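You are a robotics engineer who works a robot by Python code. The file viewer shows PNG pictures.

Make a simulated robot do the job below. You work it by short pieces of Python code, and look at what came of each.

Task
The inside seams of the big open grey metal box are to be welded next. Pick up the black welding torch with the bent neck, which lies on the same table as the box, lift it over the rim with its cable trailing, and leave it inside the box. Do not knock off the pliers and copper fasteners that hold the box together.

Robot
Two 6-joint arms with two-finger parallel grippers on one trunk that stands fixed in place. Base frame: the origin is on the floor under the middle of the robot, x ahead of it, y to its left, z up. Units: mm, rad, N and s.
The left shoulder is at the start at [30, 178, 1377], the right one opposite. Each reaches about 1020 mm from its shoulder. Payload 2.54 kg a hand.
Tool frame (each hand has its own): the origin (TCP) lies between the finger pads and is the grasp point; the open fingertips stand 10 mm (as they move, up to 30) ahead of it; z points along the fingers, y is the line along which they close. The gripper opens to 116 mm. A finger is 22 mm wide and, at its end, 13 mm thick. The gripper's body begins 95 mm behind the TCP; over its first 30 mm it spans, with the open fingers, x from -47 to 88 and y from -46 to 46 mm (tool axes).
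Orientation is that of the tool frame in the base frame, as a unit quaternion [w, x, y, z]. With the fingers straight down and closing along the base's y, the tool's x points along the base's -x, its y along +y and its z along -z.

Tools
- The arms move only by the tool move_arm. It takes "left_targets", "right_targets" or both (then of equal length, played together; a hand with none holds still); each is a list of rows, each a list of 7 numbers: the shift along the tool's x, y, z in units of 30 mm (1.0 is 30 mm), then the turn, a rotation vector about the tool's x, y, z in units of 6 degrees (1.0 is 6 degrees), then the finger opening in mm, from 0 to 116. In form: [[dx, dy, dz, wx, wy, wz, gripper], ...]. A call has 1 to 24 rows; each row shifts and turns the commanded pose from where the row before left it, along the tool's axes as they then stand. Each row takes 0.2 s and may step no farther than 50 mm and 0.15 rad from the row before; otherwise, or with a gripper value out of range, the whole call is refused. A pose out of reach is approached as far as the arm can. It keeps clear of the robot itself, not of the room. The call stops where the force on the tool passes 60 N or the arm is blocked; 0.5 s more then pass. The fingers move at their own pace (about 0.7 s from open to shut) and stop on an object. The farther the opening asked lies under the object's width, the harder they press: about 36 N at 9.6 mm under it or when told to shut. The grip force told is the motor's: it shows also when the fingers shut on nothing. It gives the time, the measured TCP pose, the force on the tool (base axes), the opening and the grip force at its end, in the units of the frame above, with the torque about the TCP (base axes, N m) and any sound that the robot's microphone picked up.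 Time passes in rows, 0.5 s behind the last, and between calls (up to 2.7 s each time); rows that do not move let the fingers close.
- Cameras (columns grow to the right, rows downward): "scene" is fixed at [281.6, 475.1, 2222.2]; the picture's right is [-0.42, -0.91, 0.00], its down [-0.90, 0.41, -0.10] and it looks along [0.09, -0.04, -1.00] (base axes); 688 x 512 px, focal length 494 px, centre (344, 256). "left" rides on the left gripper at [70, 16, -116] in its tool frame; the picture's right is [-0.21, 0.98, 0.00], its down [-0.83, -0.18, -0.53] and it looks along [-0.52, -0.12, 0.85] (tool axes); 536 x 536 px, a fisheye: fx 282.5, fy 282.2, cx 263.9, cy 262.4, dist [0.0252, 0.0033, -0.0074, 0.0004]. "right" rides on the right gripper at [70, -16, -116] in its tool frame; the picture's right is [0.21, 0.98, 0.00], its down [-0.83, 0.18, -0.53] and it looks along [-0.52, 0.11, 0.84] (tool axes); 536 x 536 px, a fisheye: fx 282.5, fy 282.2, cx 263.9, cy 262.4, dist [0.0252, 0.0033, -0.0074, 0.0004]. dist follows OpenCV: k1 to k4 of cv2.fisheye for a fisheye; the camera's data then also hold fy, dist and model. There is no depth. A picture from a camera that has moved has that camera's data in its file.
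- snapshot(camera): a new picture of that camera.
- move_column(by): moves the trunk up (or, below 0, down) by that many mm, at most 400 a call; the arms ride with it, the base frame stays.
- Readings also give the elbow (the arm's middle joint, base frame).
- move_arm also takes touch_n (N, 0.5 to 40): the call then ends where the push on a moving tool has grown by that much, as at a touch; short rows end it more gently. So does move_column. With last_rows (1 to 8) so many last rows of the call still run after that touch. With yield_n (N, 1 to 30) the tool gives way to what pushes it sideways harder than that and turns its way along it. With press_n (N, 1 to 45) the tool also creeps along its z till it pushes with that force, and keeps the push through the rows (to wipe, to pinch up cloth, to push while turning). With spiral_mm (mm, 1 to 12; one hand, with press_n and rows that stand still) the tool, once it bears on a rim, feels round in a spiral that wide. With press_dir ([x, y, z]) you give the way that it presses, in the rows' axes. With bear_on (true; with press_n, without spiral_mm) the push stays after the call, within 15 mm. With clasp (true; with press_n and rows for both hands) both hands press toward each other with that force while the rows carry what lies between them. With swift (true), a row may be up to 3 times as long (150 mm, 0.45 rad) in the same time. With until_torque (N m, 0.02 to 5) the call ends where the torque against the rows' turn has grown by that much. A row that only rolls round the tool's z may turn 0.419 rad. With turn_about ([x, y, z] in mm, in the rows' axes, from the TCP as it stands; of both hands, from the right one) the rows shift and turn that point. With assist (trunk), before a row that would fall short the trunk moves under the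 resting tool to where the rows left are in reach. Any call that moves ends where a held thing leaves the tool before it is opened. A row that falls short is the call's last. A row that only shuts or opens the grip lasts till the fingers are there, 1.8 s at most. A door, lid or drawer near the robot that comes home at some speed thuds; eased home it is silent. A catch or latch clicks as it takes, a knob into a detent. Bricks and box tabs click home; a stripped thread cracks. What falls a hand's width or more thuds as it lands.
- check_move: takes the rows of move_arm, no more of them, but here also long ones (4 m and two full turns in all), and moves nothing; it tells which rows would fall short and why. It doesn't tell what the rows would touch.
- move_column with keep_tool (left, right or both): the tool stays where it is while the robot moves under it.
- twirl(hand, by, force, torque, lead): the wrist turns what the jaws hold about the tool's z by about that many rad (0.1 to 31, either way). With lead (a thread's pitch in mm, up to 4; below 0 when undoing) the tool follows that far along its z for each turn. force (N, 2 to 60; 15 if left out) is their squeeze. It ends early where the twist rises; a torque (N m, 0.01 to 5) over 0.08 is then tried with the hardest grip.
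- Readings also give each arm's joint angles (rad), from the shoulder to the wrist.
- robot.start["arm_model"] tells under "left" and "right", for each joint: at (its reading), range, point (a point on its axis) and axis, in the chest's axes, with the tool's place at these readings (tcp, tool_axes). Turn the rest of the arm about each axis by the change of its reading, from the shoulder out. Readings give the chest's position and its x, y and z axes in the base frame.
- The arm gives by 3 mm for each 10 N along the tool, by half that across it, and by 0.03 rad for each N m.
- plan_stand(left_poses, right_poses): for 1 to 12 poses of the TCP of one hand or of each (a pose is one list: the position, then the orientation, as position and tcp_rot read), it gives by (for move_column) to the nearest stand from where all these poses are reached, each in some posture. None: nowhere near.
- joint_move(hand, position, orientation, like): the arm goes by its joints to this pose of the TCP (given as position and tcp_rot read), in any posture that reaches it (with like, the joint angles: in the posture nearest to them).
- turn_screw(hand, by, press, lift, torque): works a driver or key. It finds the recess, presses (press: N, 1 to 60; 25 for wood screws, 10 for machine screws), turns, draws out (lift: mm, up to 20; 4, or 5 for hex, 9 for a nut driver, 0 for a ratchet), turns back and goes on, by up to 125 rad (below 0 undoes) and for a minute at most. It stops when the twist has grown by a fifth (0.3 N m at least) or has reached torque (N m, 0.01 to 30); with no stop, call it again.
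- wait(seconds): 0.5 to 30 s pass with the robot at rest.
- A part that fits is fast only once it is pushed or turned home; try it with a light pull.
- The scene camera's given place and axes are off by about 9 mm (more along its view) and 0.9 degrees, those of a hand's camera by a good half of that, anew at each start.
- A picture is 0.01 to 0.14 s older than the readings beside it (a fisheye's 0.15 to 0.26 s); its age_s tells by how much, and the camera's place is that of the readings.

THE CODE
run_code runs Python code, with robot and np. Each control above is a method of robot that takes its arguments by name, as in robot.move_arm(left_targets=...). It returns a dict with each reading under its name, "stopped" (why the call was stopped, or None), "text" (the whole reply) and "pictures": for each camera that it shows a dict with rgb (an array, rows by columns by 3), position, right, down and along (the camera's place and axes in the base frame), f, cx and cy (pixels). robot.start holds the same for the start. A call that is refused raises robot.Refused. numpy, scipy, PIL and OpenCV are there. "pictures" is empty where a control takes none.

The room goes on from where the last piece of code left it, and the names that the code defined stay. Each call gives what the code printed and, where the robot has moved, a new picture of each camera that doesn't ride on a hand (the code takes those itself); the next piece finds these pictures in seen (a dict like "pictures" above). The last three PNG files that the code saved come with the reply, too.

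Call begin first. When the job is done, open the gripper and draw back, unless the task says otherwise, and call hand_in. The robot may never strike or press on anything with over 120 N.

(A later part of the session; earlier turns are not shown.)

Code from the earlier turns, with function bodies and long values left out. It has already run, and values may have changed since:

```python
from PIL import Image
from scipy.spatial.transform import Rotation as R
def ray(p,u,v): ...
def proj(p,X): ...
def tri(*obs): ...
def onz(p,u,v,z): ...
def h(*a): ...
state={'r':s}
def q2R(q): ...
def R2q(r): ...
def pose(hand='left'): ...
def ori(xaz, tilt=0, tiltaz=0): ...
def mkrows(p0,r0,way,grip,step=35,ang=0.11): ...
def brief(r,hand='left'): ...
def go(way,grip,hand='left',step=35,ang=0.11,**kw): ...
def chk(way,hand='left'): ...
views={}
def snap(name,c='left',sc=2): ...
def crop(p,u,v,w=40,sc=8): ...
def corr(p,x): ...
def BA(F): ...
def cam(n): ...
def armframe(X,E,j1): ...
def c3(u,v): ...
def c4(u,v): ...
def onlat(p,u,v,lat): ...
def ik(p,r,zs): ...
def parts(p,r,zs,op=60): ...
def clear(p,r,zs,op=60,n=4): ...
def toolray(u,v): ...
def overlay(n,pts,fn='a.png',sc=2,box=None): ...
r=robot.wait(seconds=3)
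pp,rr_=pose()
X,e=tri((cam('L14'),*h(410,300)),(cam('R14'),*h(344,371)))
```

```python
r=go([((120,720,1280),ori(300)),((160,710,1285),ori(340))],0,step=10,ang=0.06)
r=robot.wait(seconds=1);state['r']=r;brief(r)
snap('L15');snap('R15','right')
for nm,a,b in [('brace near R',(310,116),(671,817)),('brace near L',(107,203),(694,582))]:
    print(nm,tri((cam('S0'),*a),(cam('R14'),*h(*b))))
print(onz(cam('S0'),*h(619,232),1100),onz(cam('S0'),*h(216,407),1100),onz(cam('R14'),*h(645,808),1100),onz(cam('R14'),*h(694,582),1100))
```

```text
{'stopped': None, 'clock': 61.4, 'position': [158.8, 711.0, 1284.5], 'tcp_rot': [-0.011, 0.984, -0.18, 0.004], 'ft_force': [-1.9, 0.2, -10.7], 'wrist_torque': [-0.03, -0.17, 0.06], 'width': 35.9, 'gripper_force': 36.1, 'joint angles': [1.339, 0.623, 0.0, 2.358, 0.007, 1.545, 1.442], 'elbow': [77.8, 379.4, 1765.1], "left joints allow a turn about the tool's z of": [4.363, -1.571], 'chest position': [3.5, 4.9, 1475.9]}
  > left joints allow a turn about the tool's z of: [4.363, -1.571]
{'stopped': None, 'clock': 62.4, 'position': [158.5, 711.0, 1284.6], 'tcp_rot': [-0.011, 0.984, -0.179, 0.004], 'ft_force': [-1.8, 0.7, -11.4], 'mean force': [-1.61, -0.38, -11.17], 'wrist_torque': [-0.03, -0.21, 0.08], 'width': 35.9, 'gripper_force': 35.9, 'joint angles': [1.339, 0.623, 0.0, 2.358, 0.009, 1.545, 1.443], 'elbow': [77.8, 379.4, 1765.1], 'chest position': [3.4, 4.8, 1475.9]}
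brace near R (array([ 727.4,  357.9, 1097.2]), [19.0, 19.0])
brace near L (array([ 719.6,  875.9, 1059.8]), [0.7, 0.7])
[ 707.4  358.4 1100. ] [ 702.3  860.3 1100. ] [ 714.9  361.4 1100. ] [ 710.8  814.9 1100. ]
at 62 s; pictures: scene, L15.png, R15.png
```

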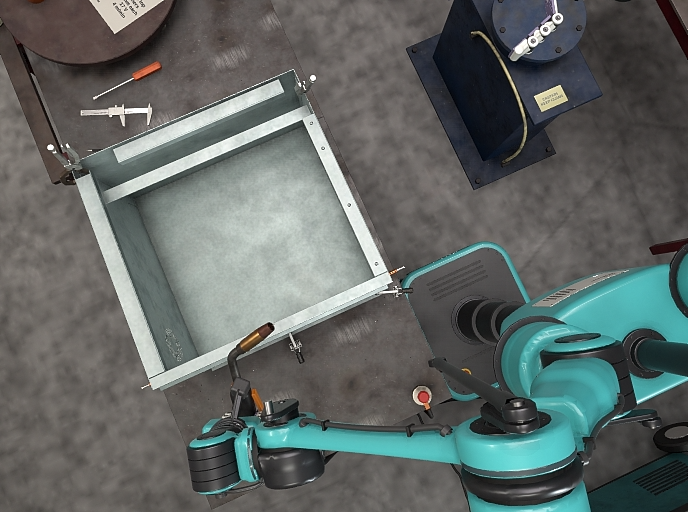

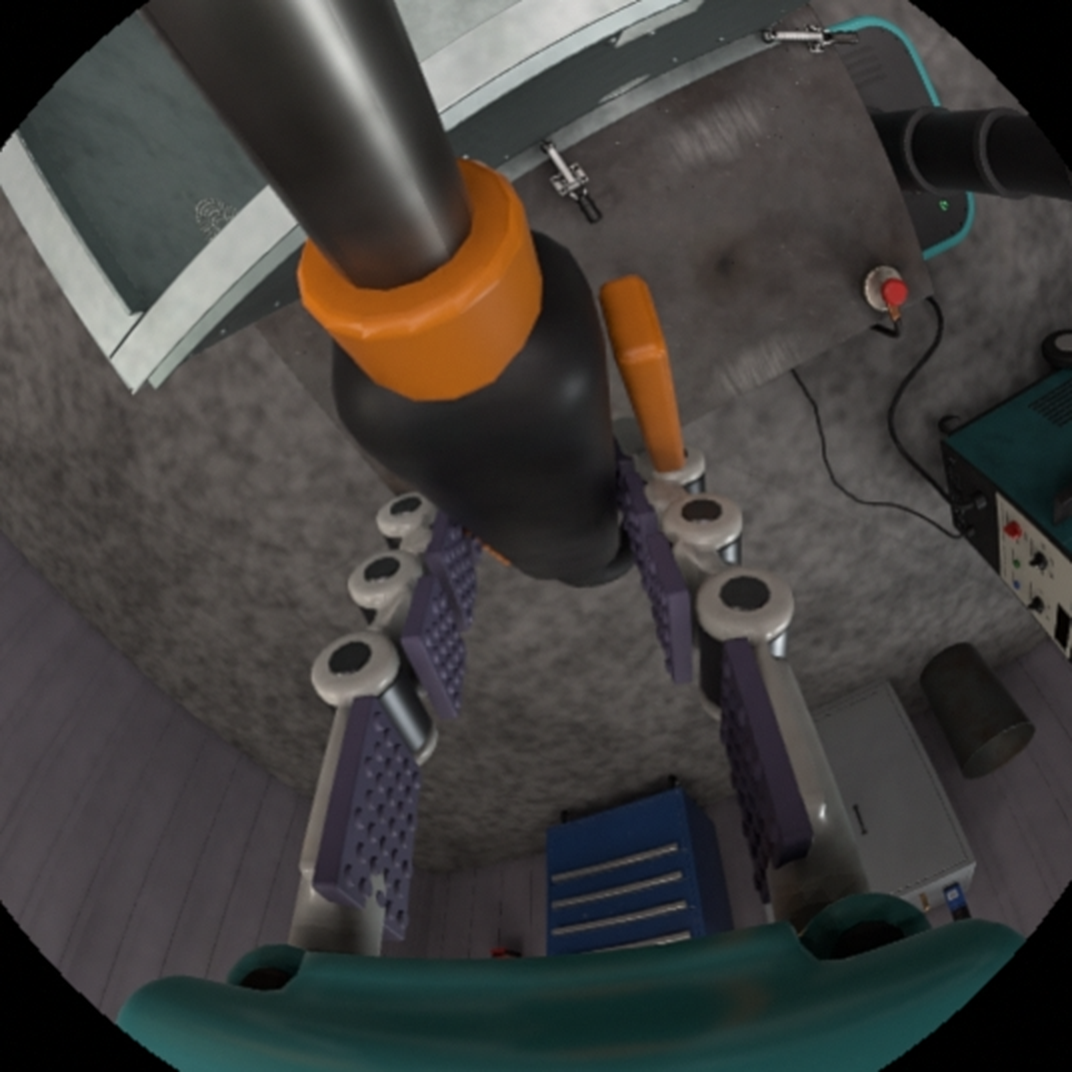

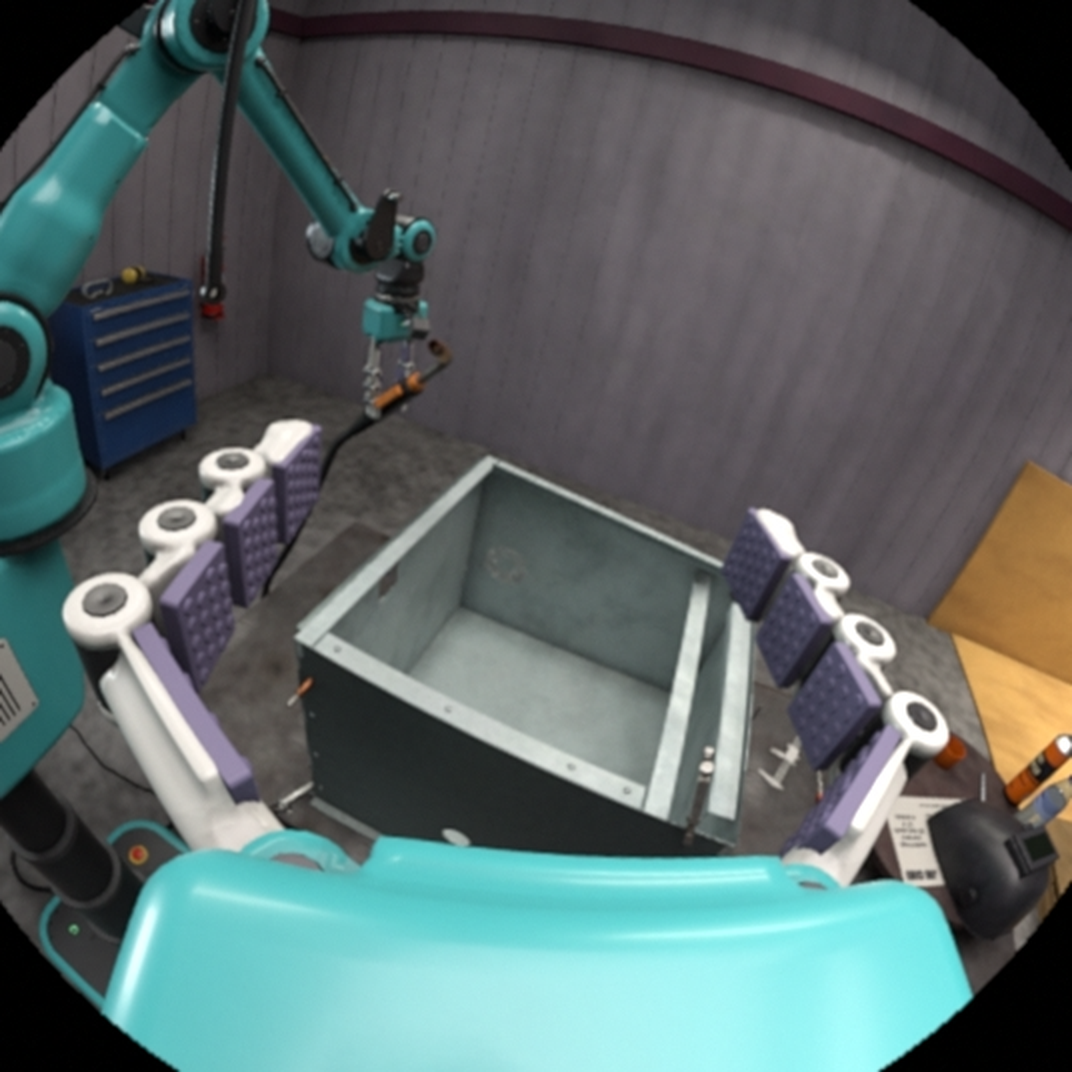

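```python
zs=state['r']['chest position'][2]+1.6
for tgt in [(310,690,1295),(400,678,1290)]:
    print(clear(tgt,ori(340),zs,36))
    r=go([(tgt,ori(340))],0,step=10)
    r=robot.wait(seconds=1);state['r']=r;print(r['left_mean force'] if 'left_mean force' in r else r['left_ft_force'],r['left_wrist_torque'])
    if np.linalg.norm(r['left_ft_force'])>20: break
snap('L16');snap('R16','right')
```

```text
([1.07, 0.71, 2.26], [(138, 'f2', 'nearfl'), (139, 'f1', 'nearfl'), (230, 'body', 'nearfl'), (252, 'cam', 'nearfl')])
{'stopped': None, 'clock': 66.1, 'position': [312.1, 689.1, 1295.2], 'tcp_rot': [-0.001, 0.985, -0.171, -0.004], 'ft_force': [-2.8, -0.9, -11.2], 'wrist_torque': [-0.07, 0.01, 0.13], 'width': 35.9, 'gripper_force': 36.3, 'joint angles': [1.066, 0.686, 0.0, 2.257, -0.005, 1.567, 1.73], 'elbow': [137.0, 372.6, 1751.8], "left joints allow a turn about the tool's z of": [4.712, -1.222], 'chest position': [4.4, 3.4, 1475.8]}
  > left joints allow a turn about the tool's z of: [4.712, -1.222]
[-3.32, -1.08, -10.86] [-0.07, -0.01, 0.14]
([0.93, 0.8, 2.19], [(156, 'f2', 'nearfl'), (168, 'f1', 'nearfl'), (239, 'body', 'nearfl'), (282, 'cam', 'nearfl')])
{'stopped': None, 'clock': 69.8, 'position': [397.2, 678.3, 1290.7], 'tcp_rot': [0.003, 0.985, -0.17, -0.006], 'ft_force': [-6.8, -2.2, -12.3], 'wrist_torque': [-0.18, 0.38, 0.28], 'width': 35.9, 'gripper_force': 35.7, 'joint angles': [0.934, 0.785, 0.0, 2.185, -0.009, 1.576, 1.864], 'elbow': [181.8, 379.7, 1727.8], "left joints allow a turn about the tool's z of": [4.712, -1.047], 'chest position': [3.9, 4.1, 1475.8]}
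  > left joints allow a turn about the tool's z of: [4.712, -1.047]
[-7.2, -1.49, -11.43] [-0.18, 0.44, 0.29]
at 71 s; pictures: scene, L16.png, R16.png
```

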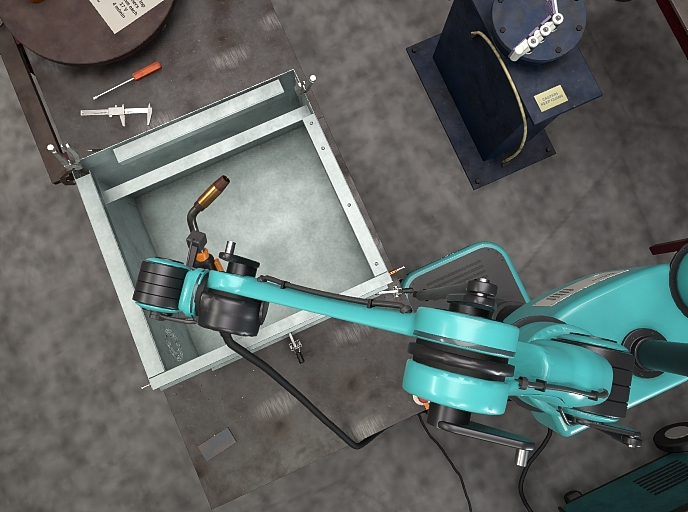

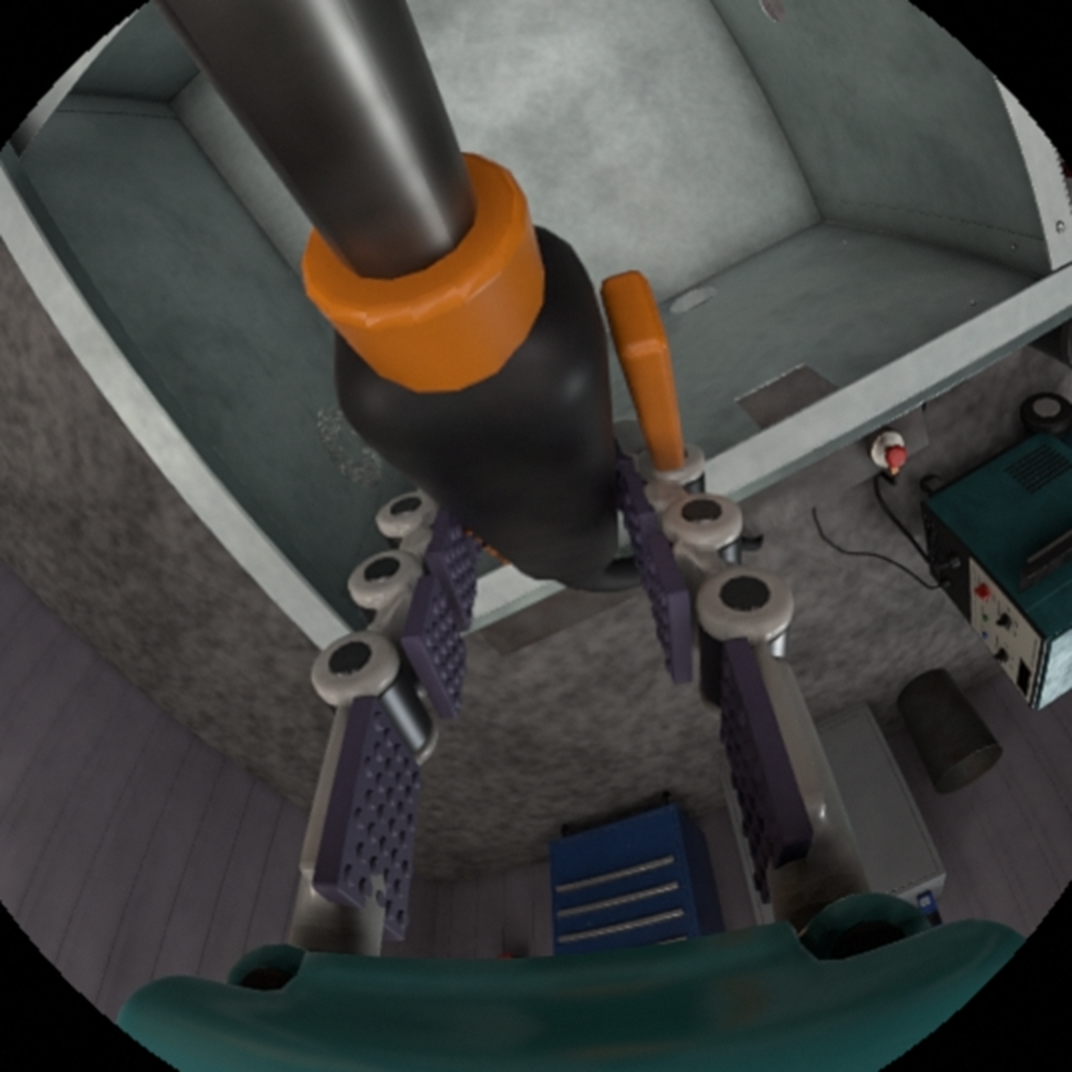

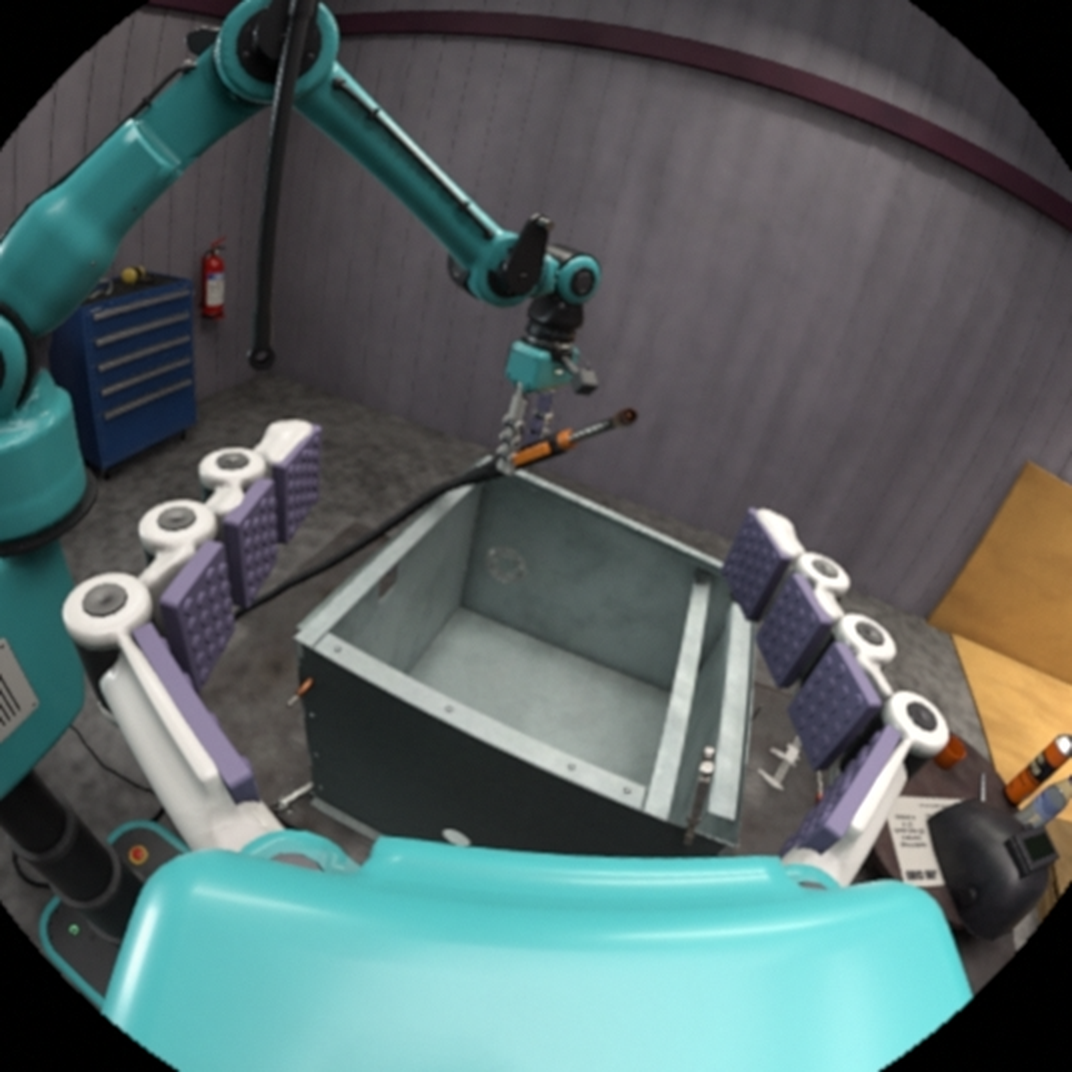

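```python
def F_():
    r=robot.wait(seconds=1);state['r']=r;print('F',r['left_mean force'],'T',r['left_wrist_torque'],'w',r['left_width']);return np.array(r['left_mean force'])
print(onz(cam('S0'),358,447,755))
chk([((460,700,1400),ori(345)),((480,710,1500),ori(345))])
r=go([((460,700,1400),ori(345))],0,step=10);F_()
snap('R17','right')
```

```text
[-113.2  585.4  755. ]
every row is in reach
{'stopped': None, 'clock': 74.2, 'position': [462.0, 696.8, 1398.2], 'tcp_rot': [-0.003, 0.991, -0.135, 0.003], 'ft_force': [-4.2, -1.3, -12.4], 'wrist_torque': [-0.15, 0.01, 0.22], 'width': 35.9, 'gripper_force': 35.8, 'joint angles': [0.881, 0.784, 0.0, 1.817, 0.003, 1.559, 1.99], 'elbow': [192.7, 369.0, 1725.8], "left joints allow a turn about the tool's z of": [4.887, -0.873], 'chest position': [4.7, 3.4, 1475.2]}
  > left joints allow a turn about the tool's z of: [4.887, -0.873]
F [-4.64, -1.17, -12.12] T [-0.16, 0.01, 0.2] w 35.9
at 75 s; pictures: scene, R17.png
```

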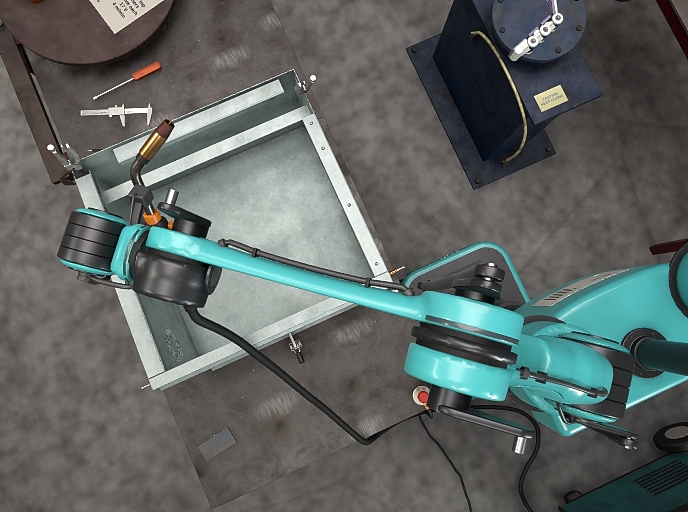

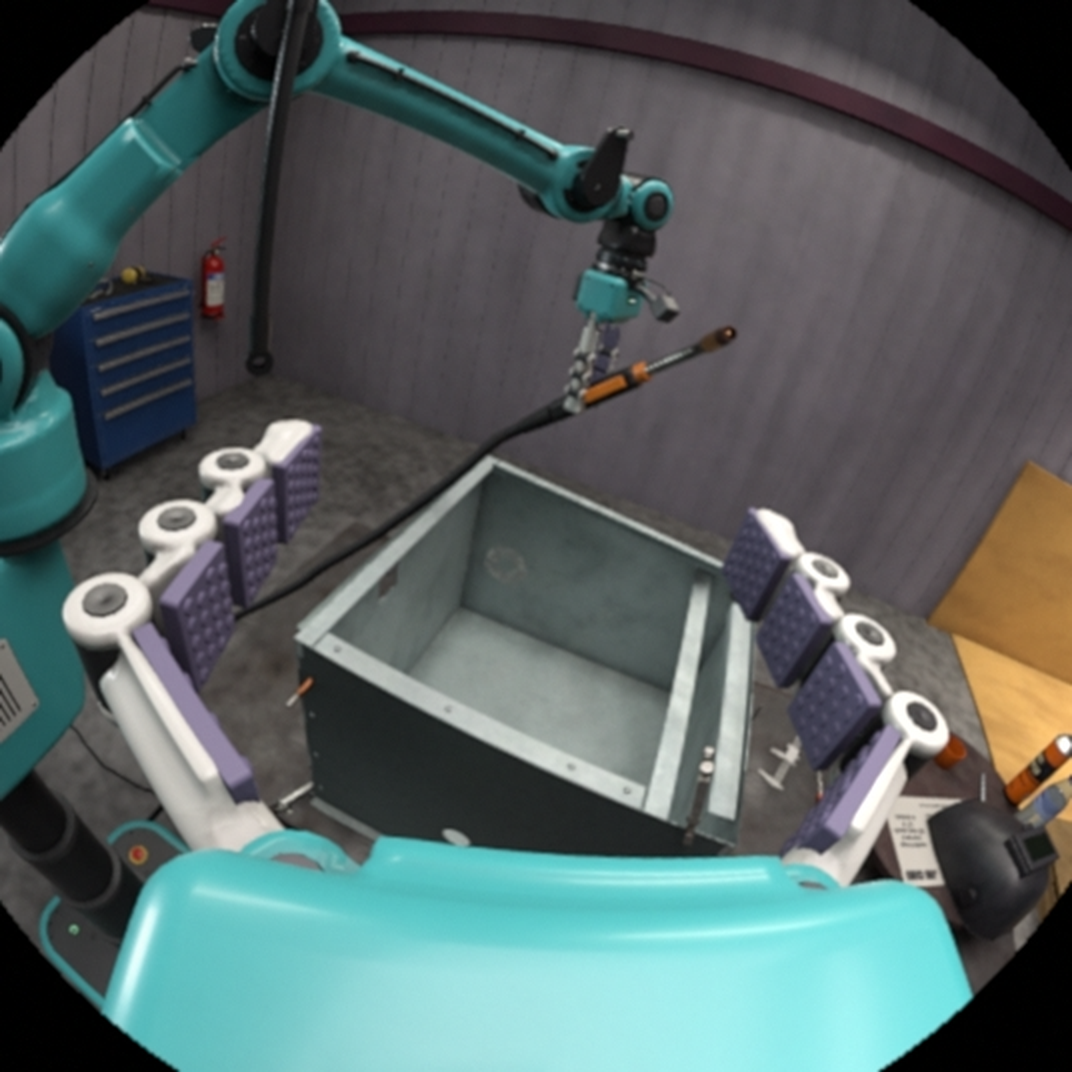

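```python
r=go([((485,715,1510),ori(345))],0,step=8);F_()
snap('R18','right');snap('L18')
```

```text
{'stopped': None, 'clock': 78.8, 'position': [484.2, 713.8, 1509.8], 'tcp_rot': [0.0, 0.991, -0.132, 0.004], 'ft_force': [-3.6, -0.6, -13.3], 'wrist_torque': [-0.11, -0.08, 0.12], 'width': 35.9, 'gripper_force': 35.9, 'joint angles': [0.873, 0.88, 0.0, 1.389, 0.009, 1.562, 2.002], 'elbow': [207.3, 387.5, 1702.9], "left joints allow a turn about the tool's z of": [4.887, -0.873], 'chest position': [5.0, 3.5, 1475.2]}
  > left joints allow a turn about the tool's z of: [4.887, -0.873]
F [-3.7, -1.15, -12.19] T [-0.14, -0.04, 0.16] w 35.9
at 80 s; pictures: scene, R18.png, L18.png
```

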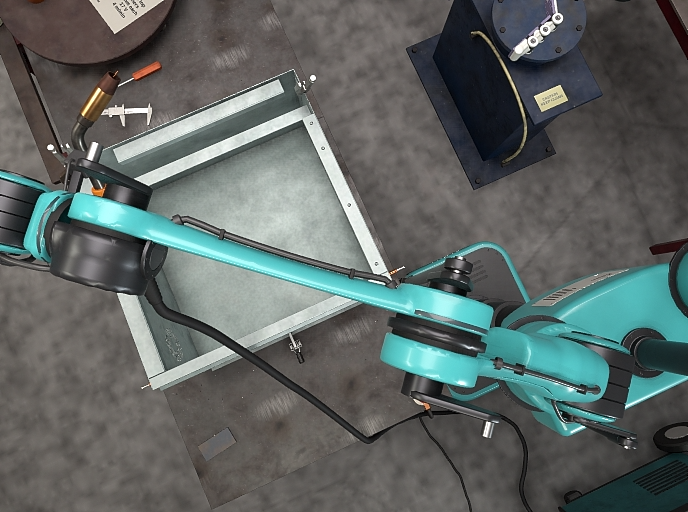

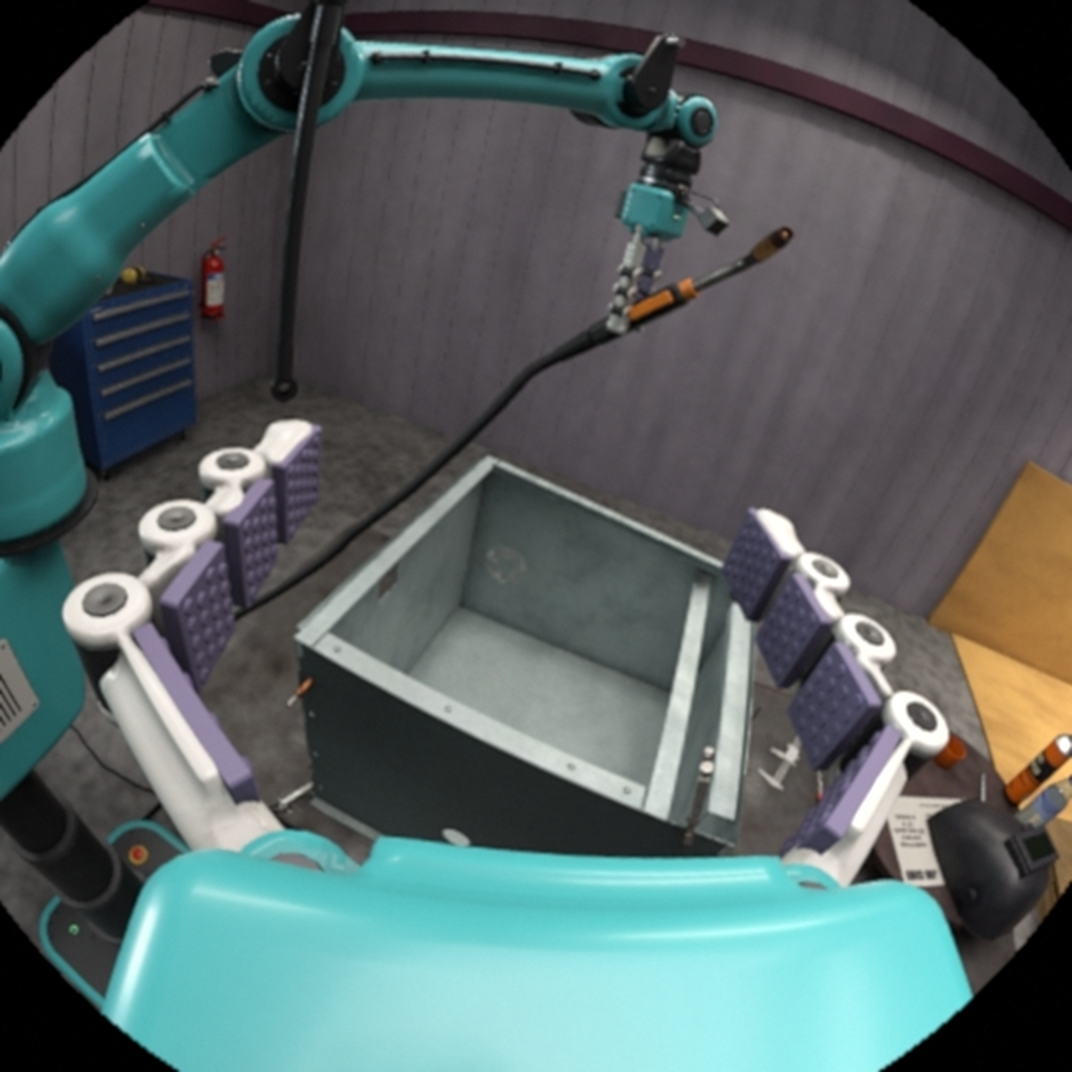

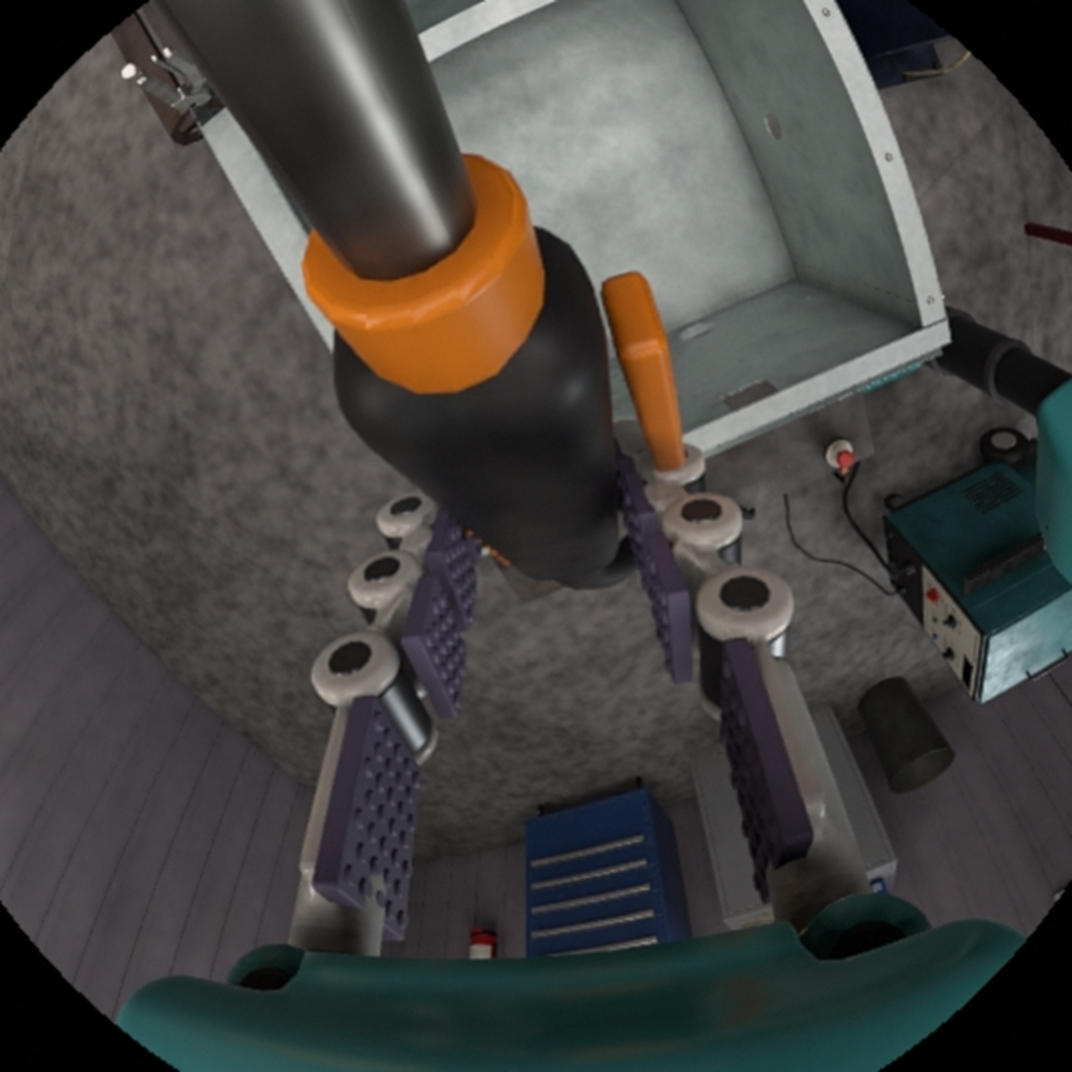

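```python
r=go([((490,700,1380),ori(345)),((490,690,1230),ori(345))],0,step=10);F_()
snap('R19','right');snap('L19')
```

```text
{'stopped': None, 'clock': 87.0, 'position': [489.9, 693.0, 1231.3], 'tcp_rot': [0.002, 0.991, -0.13, -0.009], 'ft_force': [-2.6, 0.0, -4.3], 'wrist_torque': [0.01, 0.57, 0.01], 'width': 35.3, 'gripper_force': 35.9, 'joint angles': [0.838, 1.061, 0.0, 2.115, -0.014, 1.58, 2.044], 'elbow': [235.7, 406.6, 1650.0], "left joints allow a turn about the tool's z of": [5.061, -0.873], 'chest position': [6.0, 2.7, 1475.5]}
  > left joints allow a turn about the tool's z of: [5.061, -0.873]
F [-2.53, -0.14, -4.49] T [0.07, 0.55, 0.02] w 35.3
at 88 s; pictures: scene, R19.png, L19.png
```

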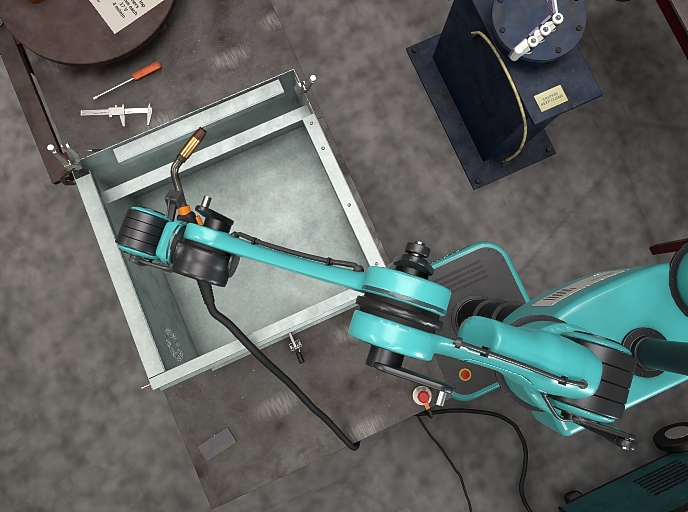

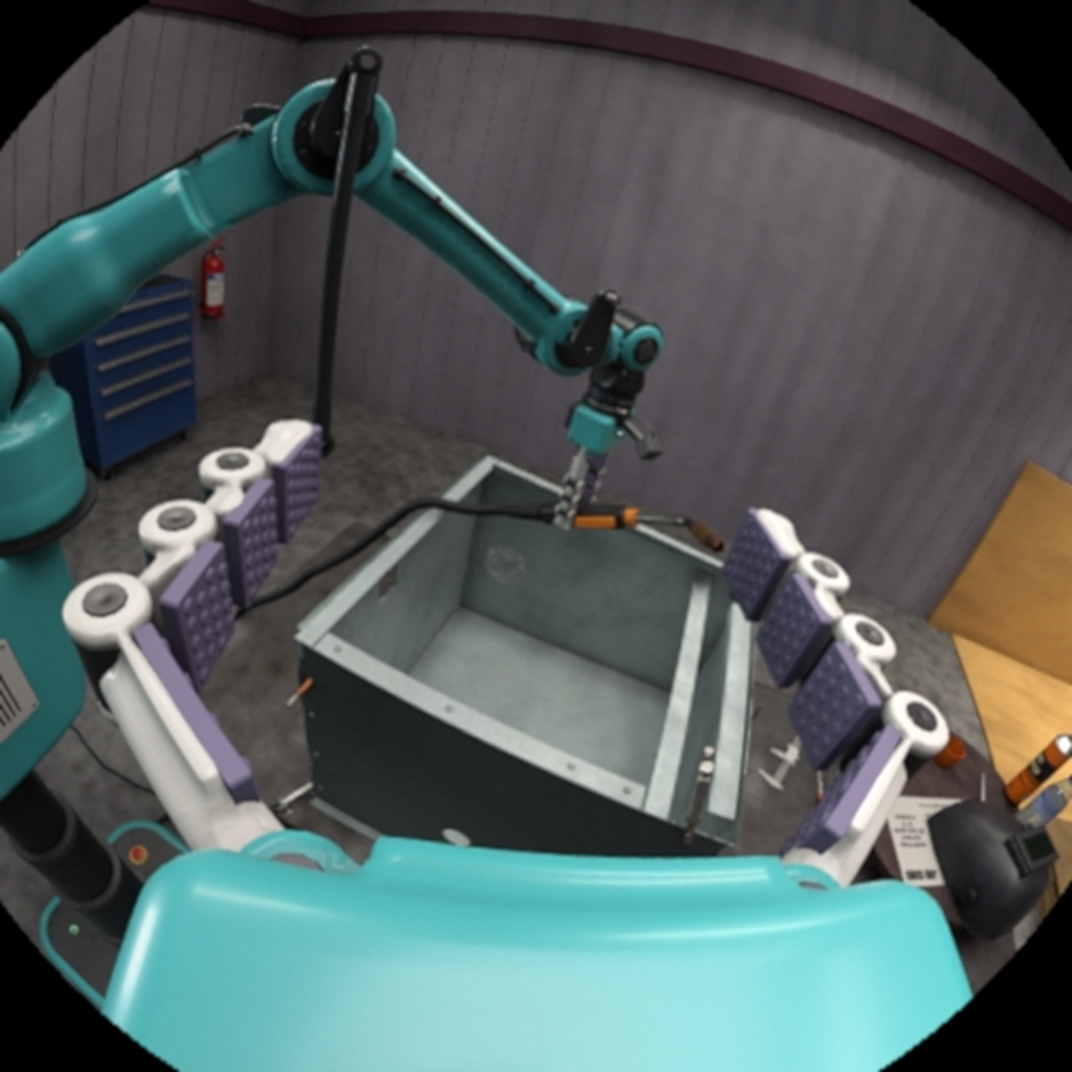

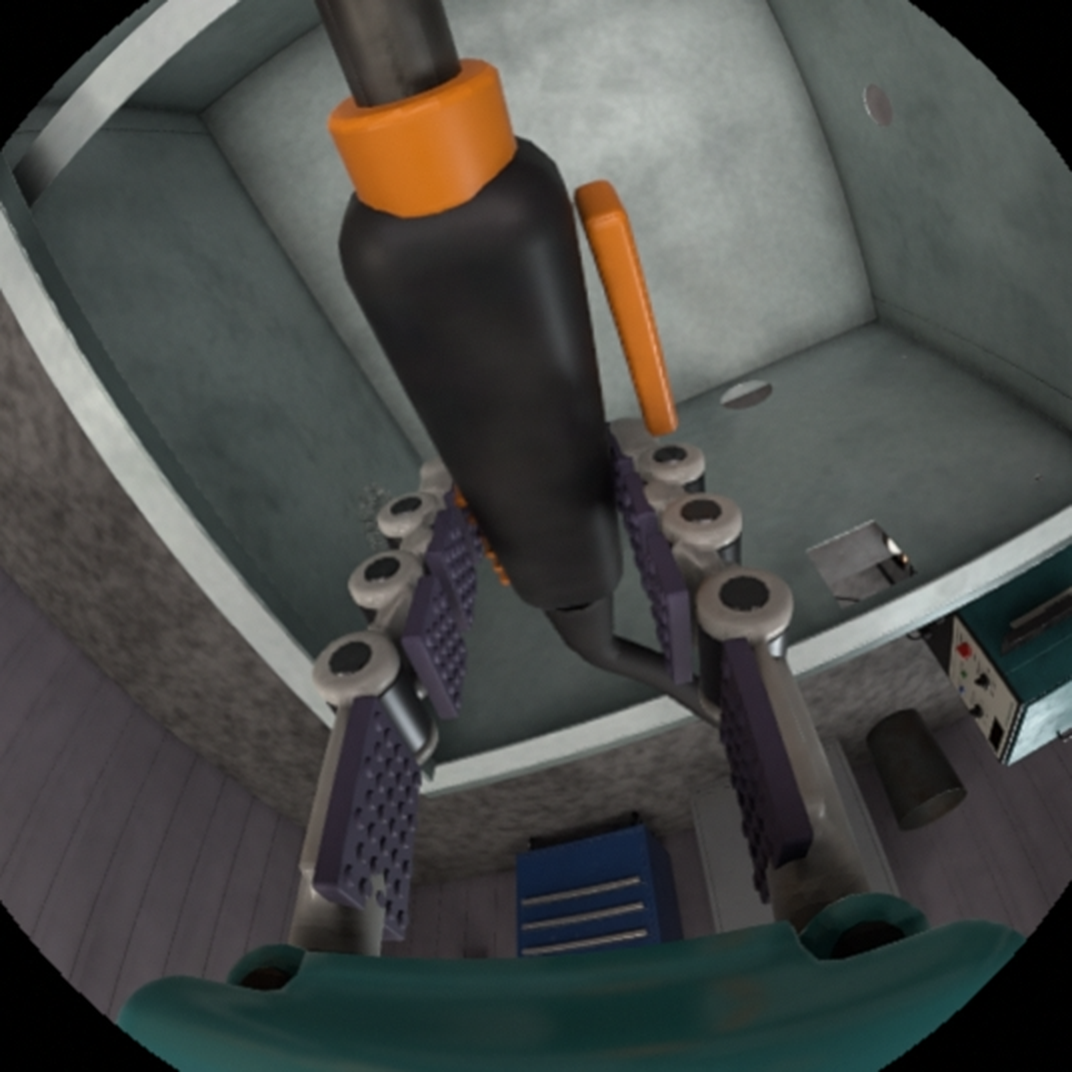

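```python
r=go([((478,668,1200),ori(335)),((476,665,1120),ori(335))],0,step=8,ang=0.05);F_()
snap('R20','right');snap('L20')
```

```text
{'stopped': None, 'clock': 92.1, 'position': [476.4, 663.5, 1120.5], 'tcp_rot': [-0.001, 0.978, -0.209, 0.001], 'ft_force': [-6.8, -0.4, -3.0], 'wrist_torque': [0.26, 0.62, 0.4], 'width': 36.0, 'gripper_force': 36.2, 'joint angles': [0.827, 1.197, 0.0, 2.381, 0.0, 1.566, 1.894], 'elbow': [256.1, 421.2, 1606.3], "left joints allow a turn about the tool's z of": [4.887, -1.047], 'chest position': [4.0, 2.5, 1476.3]}
  > left joints allow a turn about the tool's z of: [4.887, -1.047]
F [-5.99, -1.34, -2.63] T [0.26, 0.6, 0.39] w 36.0
at 93 s; pictures: scene, R20.png, L20.png
```

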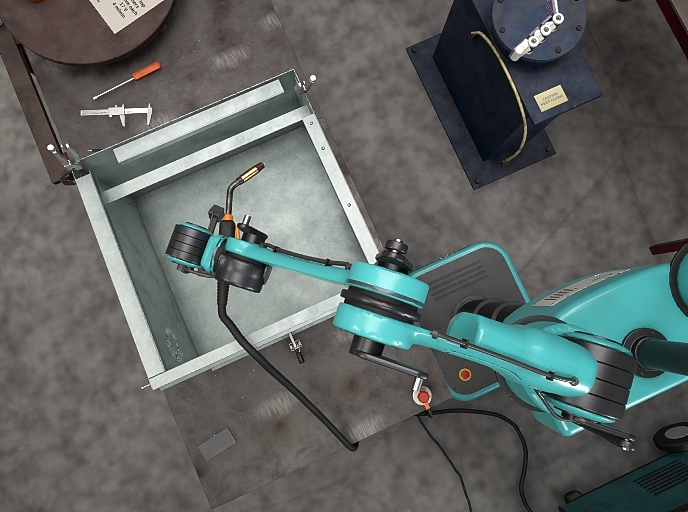

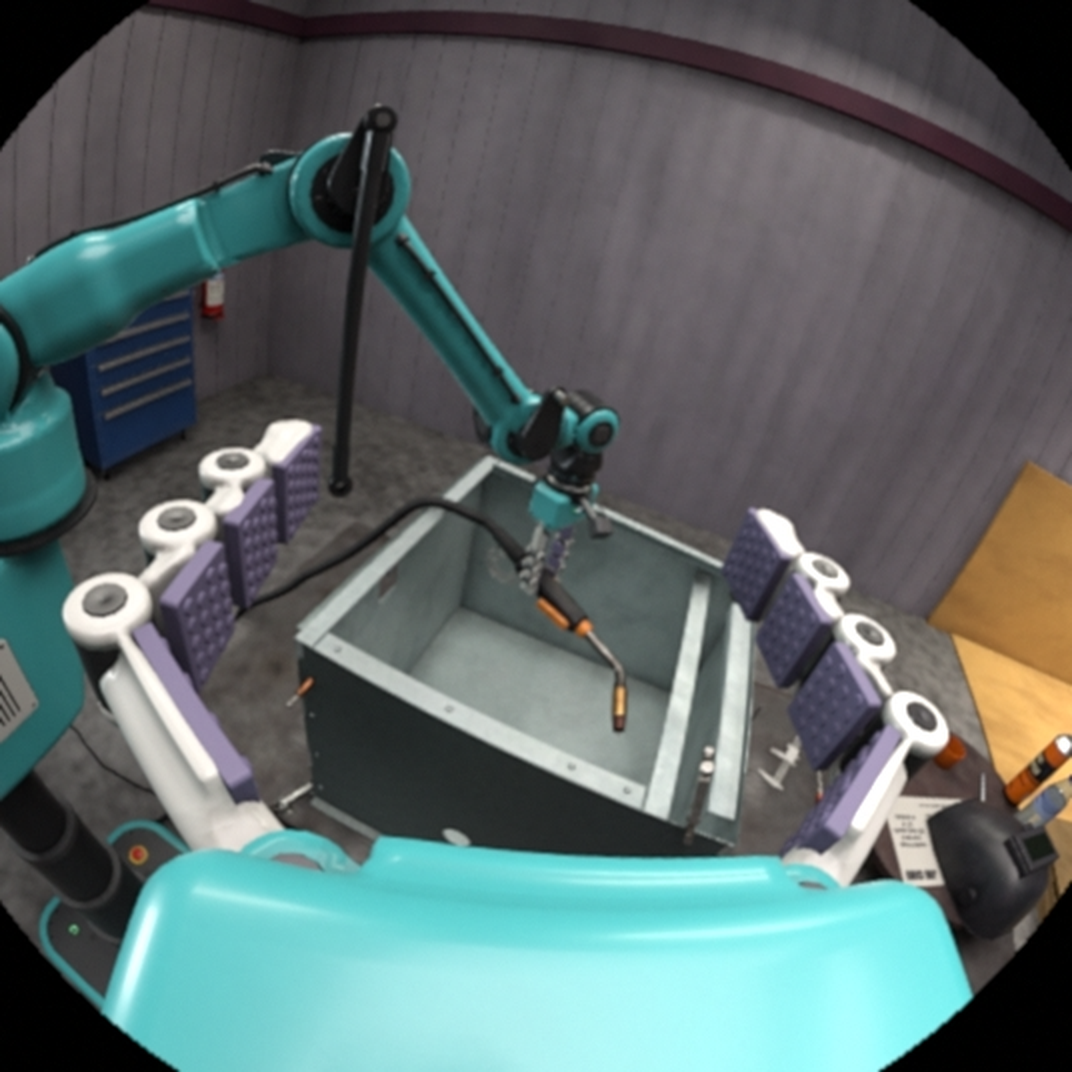

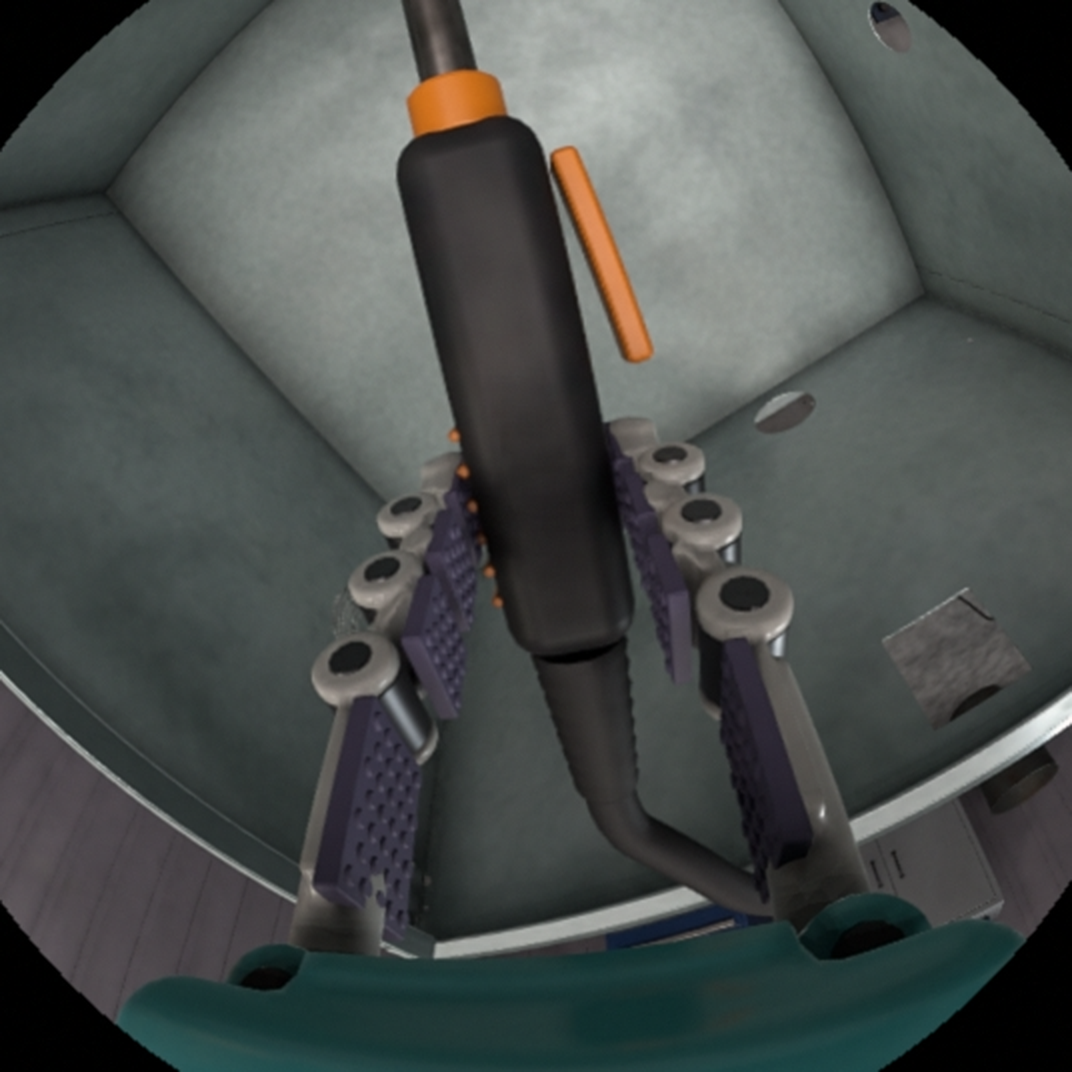

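```python
zs=state['r']['chest position'][2]+1.6
print(clear((476,665,1035),ori(335),zs,36))
chk([((476,665,1035),ori(335))])
r=go([((476,665,1035),ori(335))],0,step=6);F_()
snap('R21','right');snap('L21')
def rodend():
    r=state['r'];return np.array(r['left_elbow'])+R.from_euler('z',r['left_joint angles'][0]).apply([21,-76,-268])
print(rodend(),proj(cam('R21'),rodend())*2)
```

```text
([0.83, 1.42, 2.45], [(113, 'rod', 'nearfl'), (117, 'body', 'nearfl'), (117, 'motor', 'nearfl'), (129, 'cam', 'brace')])
every row is in reach
{'stopped': None, 'clock': 96.6, 'position': [478.4, 664.5, 1035.9], 'tcp_rot': [-0.002, 0.976, -0.217, 0.0], 'ft_force': [-4.8, -1.5, -0.2], 'wrist_torque': [0.31, 0.51, 0.26], 'width': 35.4, 'gripper_force': 35.6, 'joint angles': [0.827, 1.403, 0.0, 2.452, -0.002, 1.562, 1.876], 'elbow': [267.0, 434.0, 1536.1], "left joints allow a turn about the tool's z of": [4.887, -1.047], 'chest position': [4.2, 2.3, 1476.2]}
  > left joints allow a turn about the tool's z of: [4.887, -1.047]
F [-4.0, -0.77, -1.1] T [0.3, 0.49, 0.22] w 35.4
[ 337.14747718  397.99539689 1268.1       ] [365.09426424 540.69408062]
at 98 s; pictures: scene, R21.png, L21.png
```

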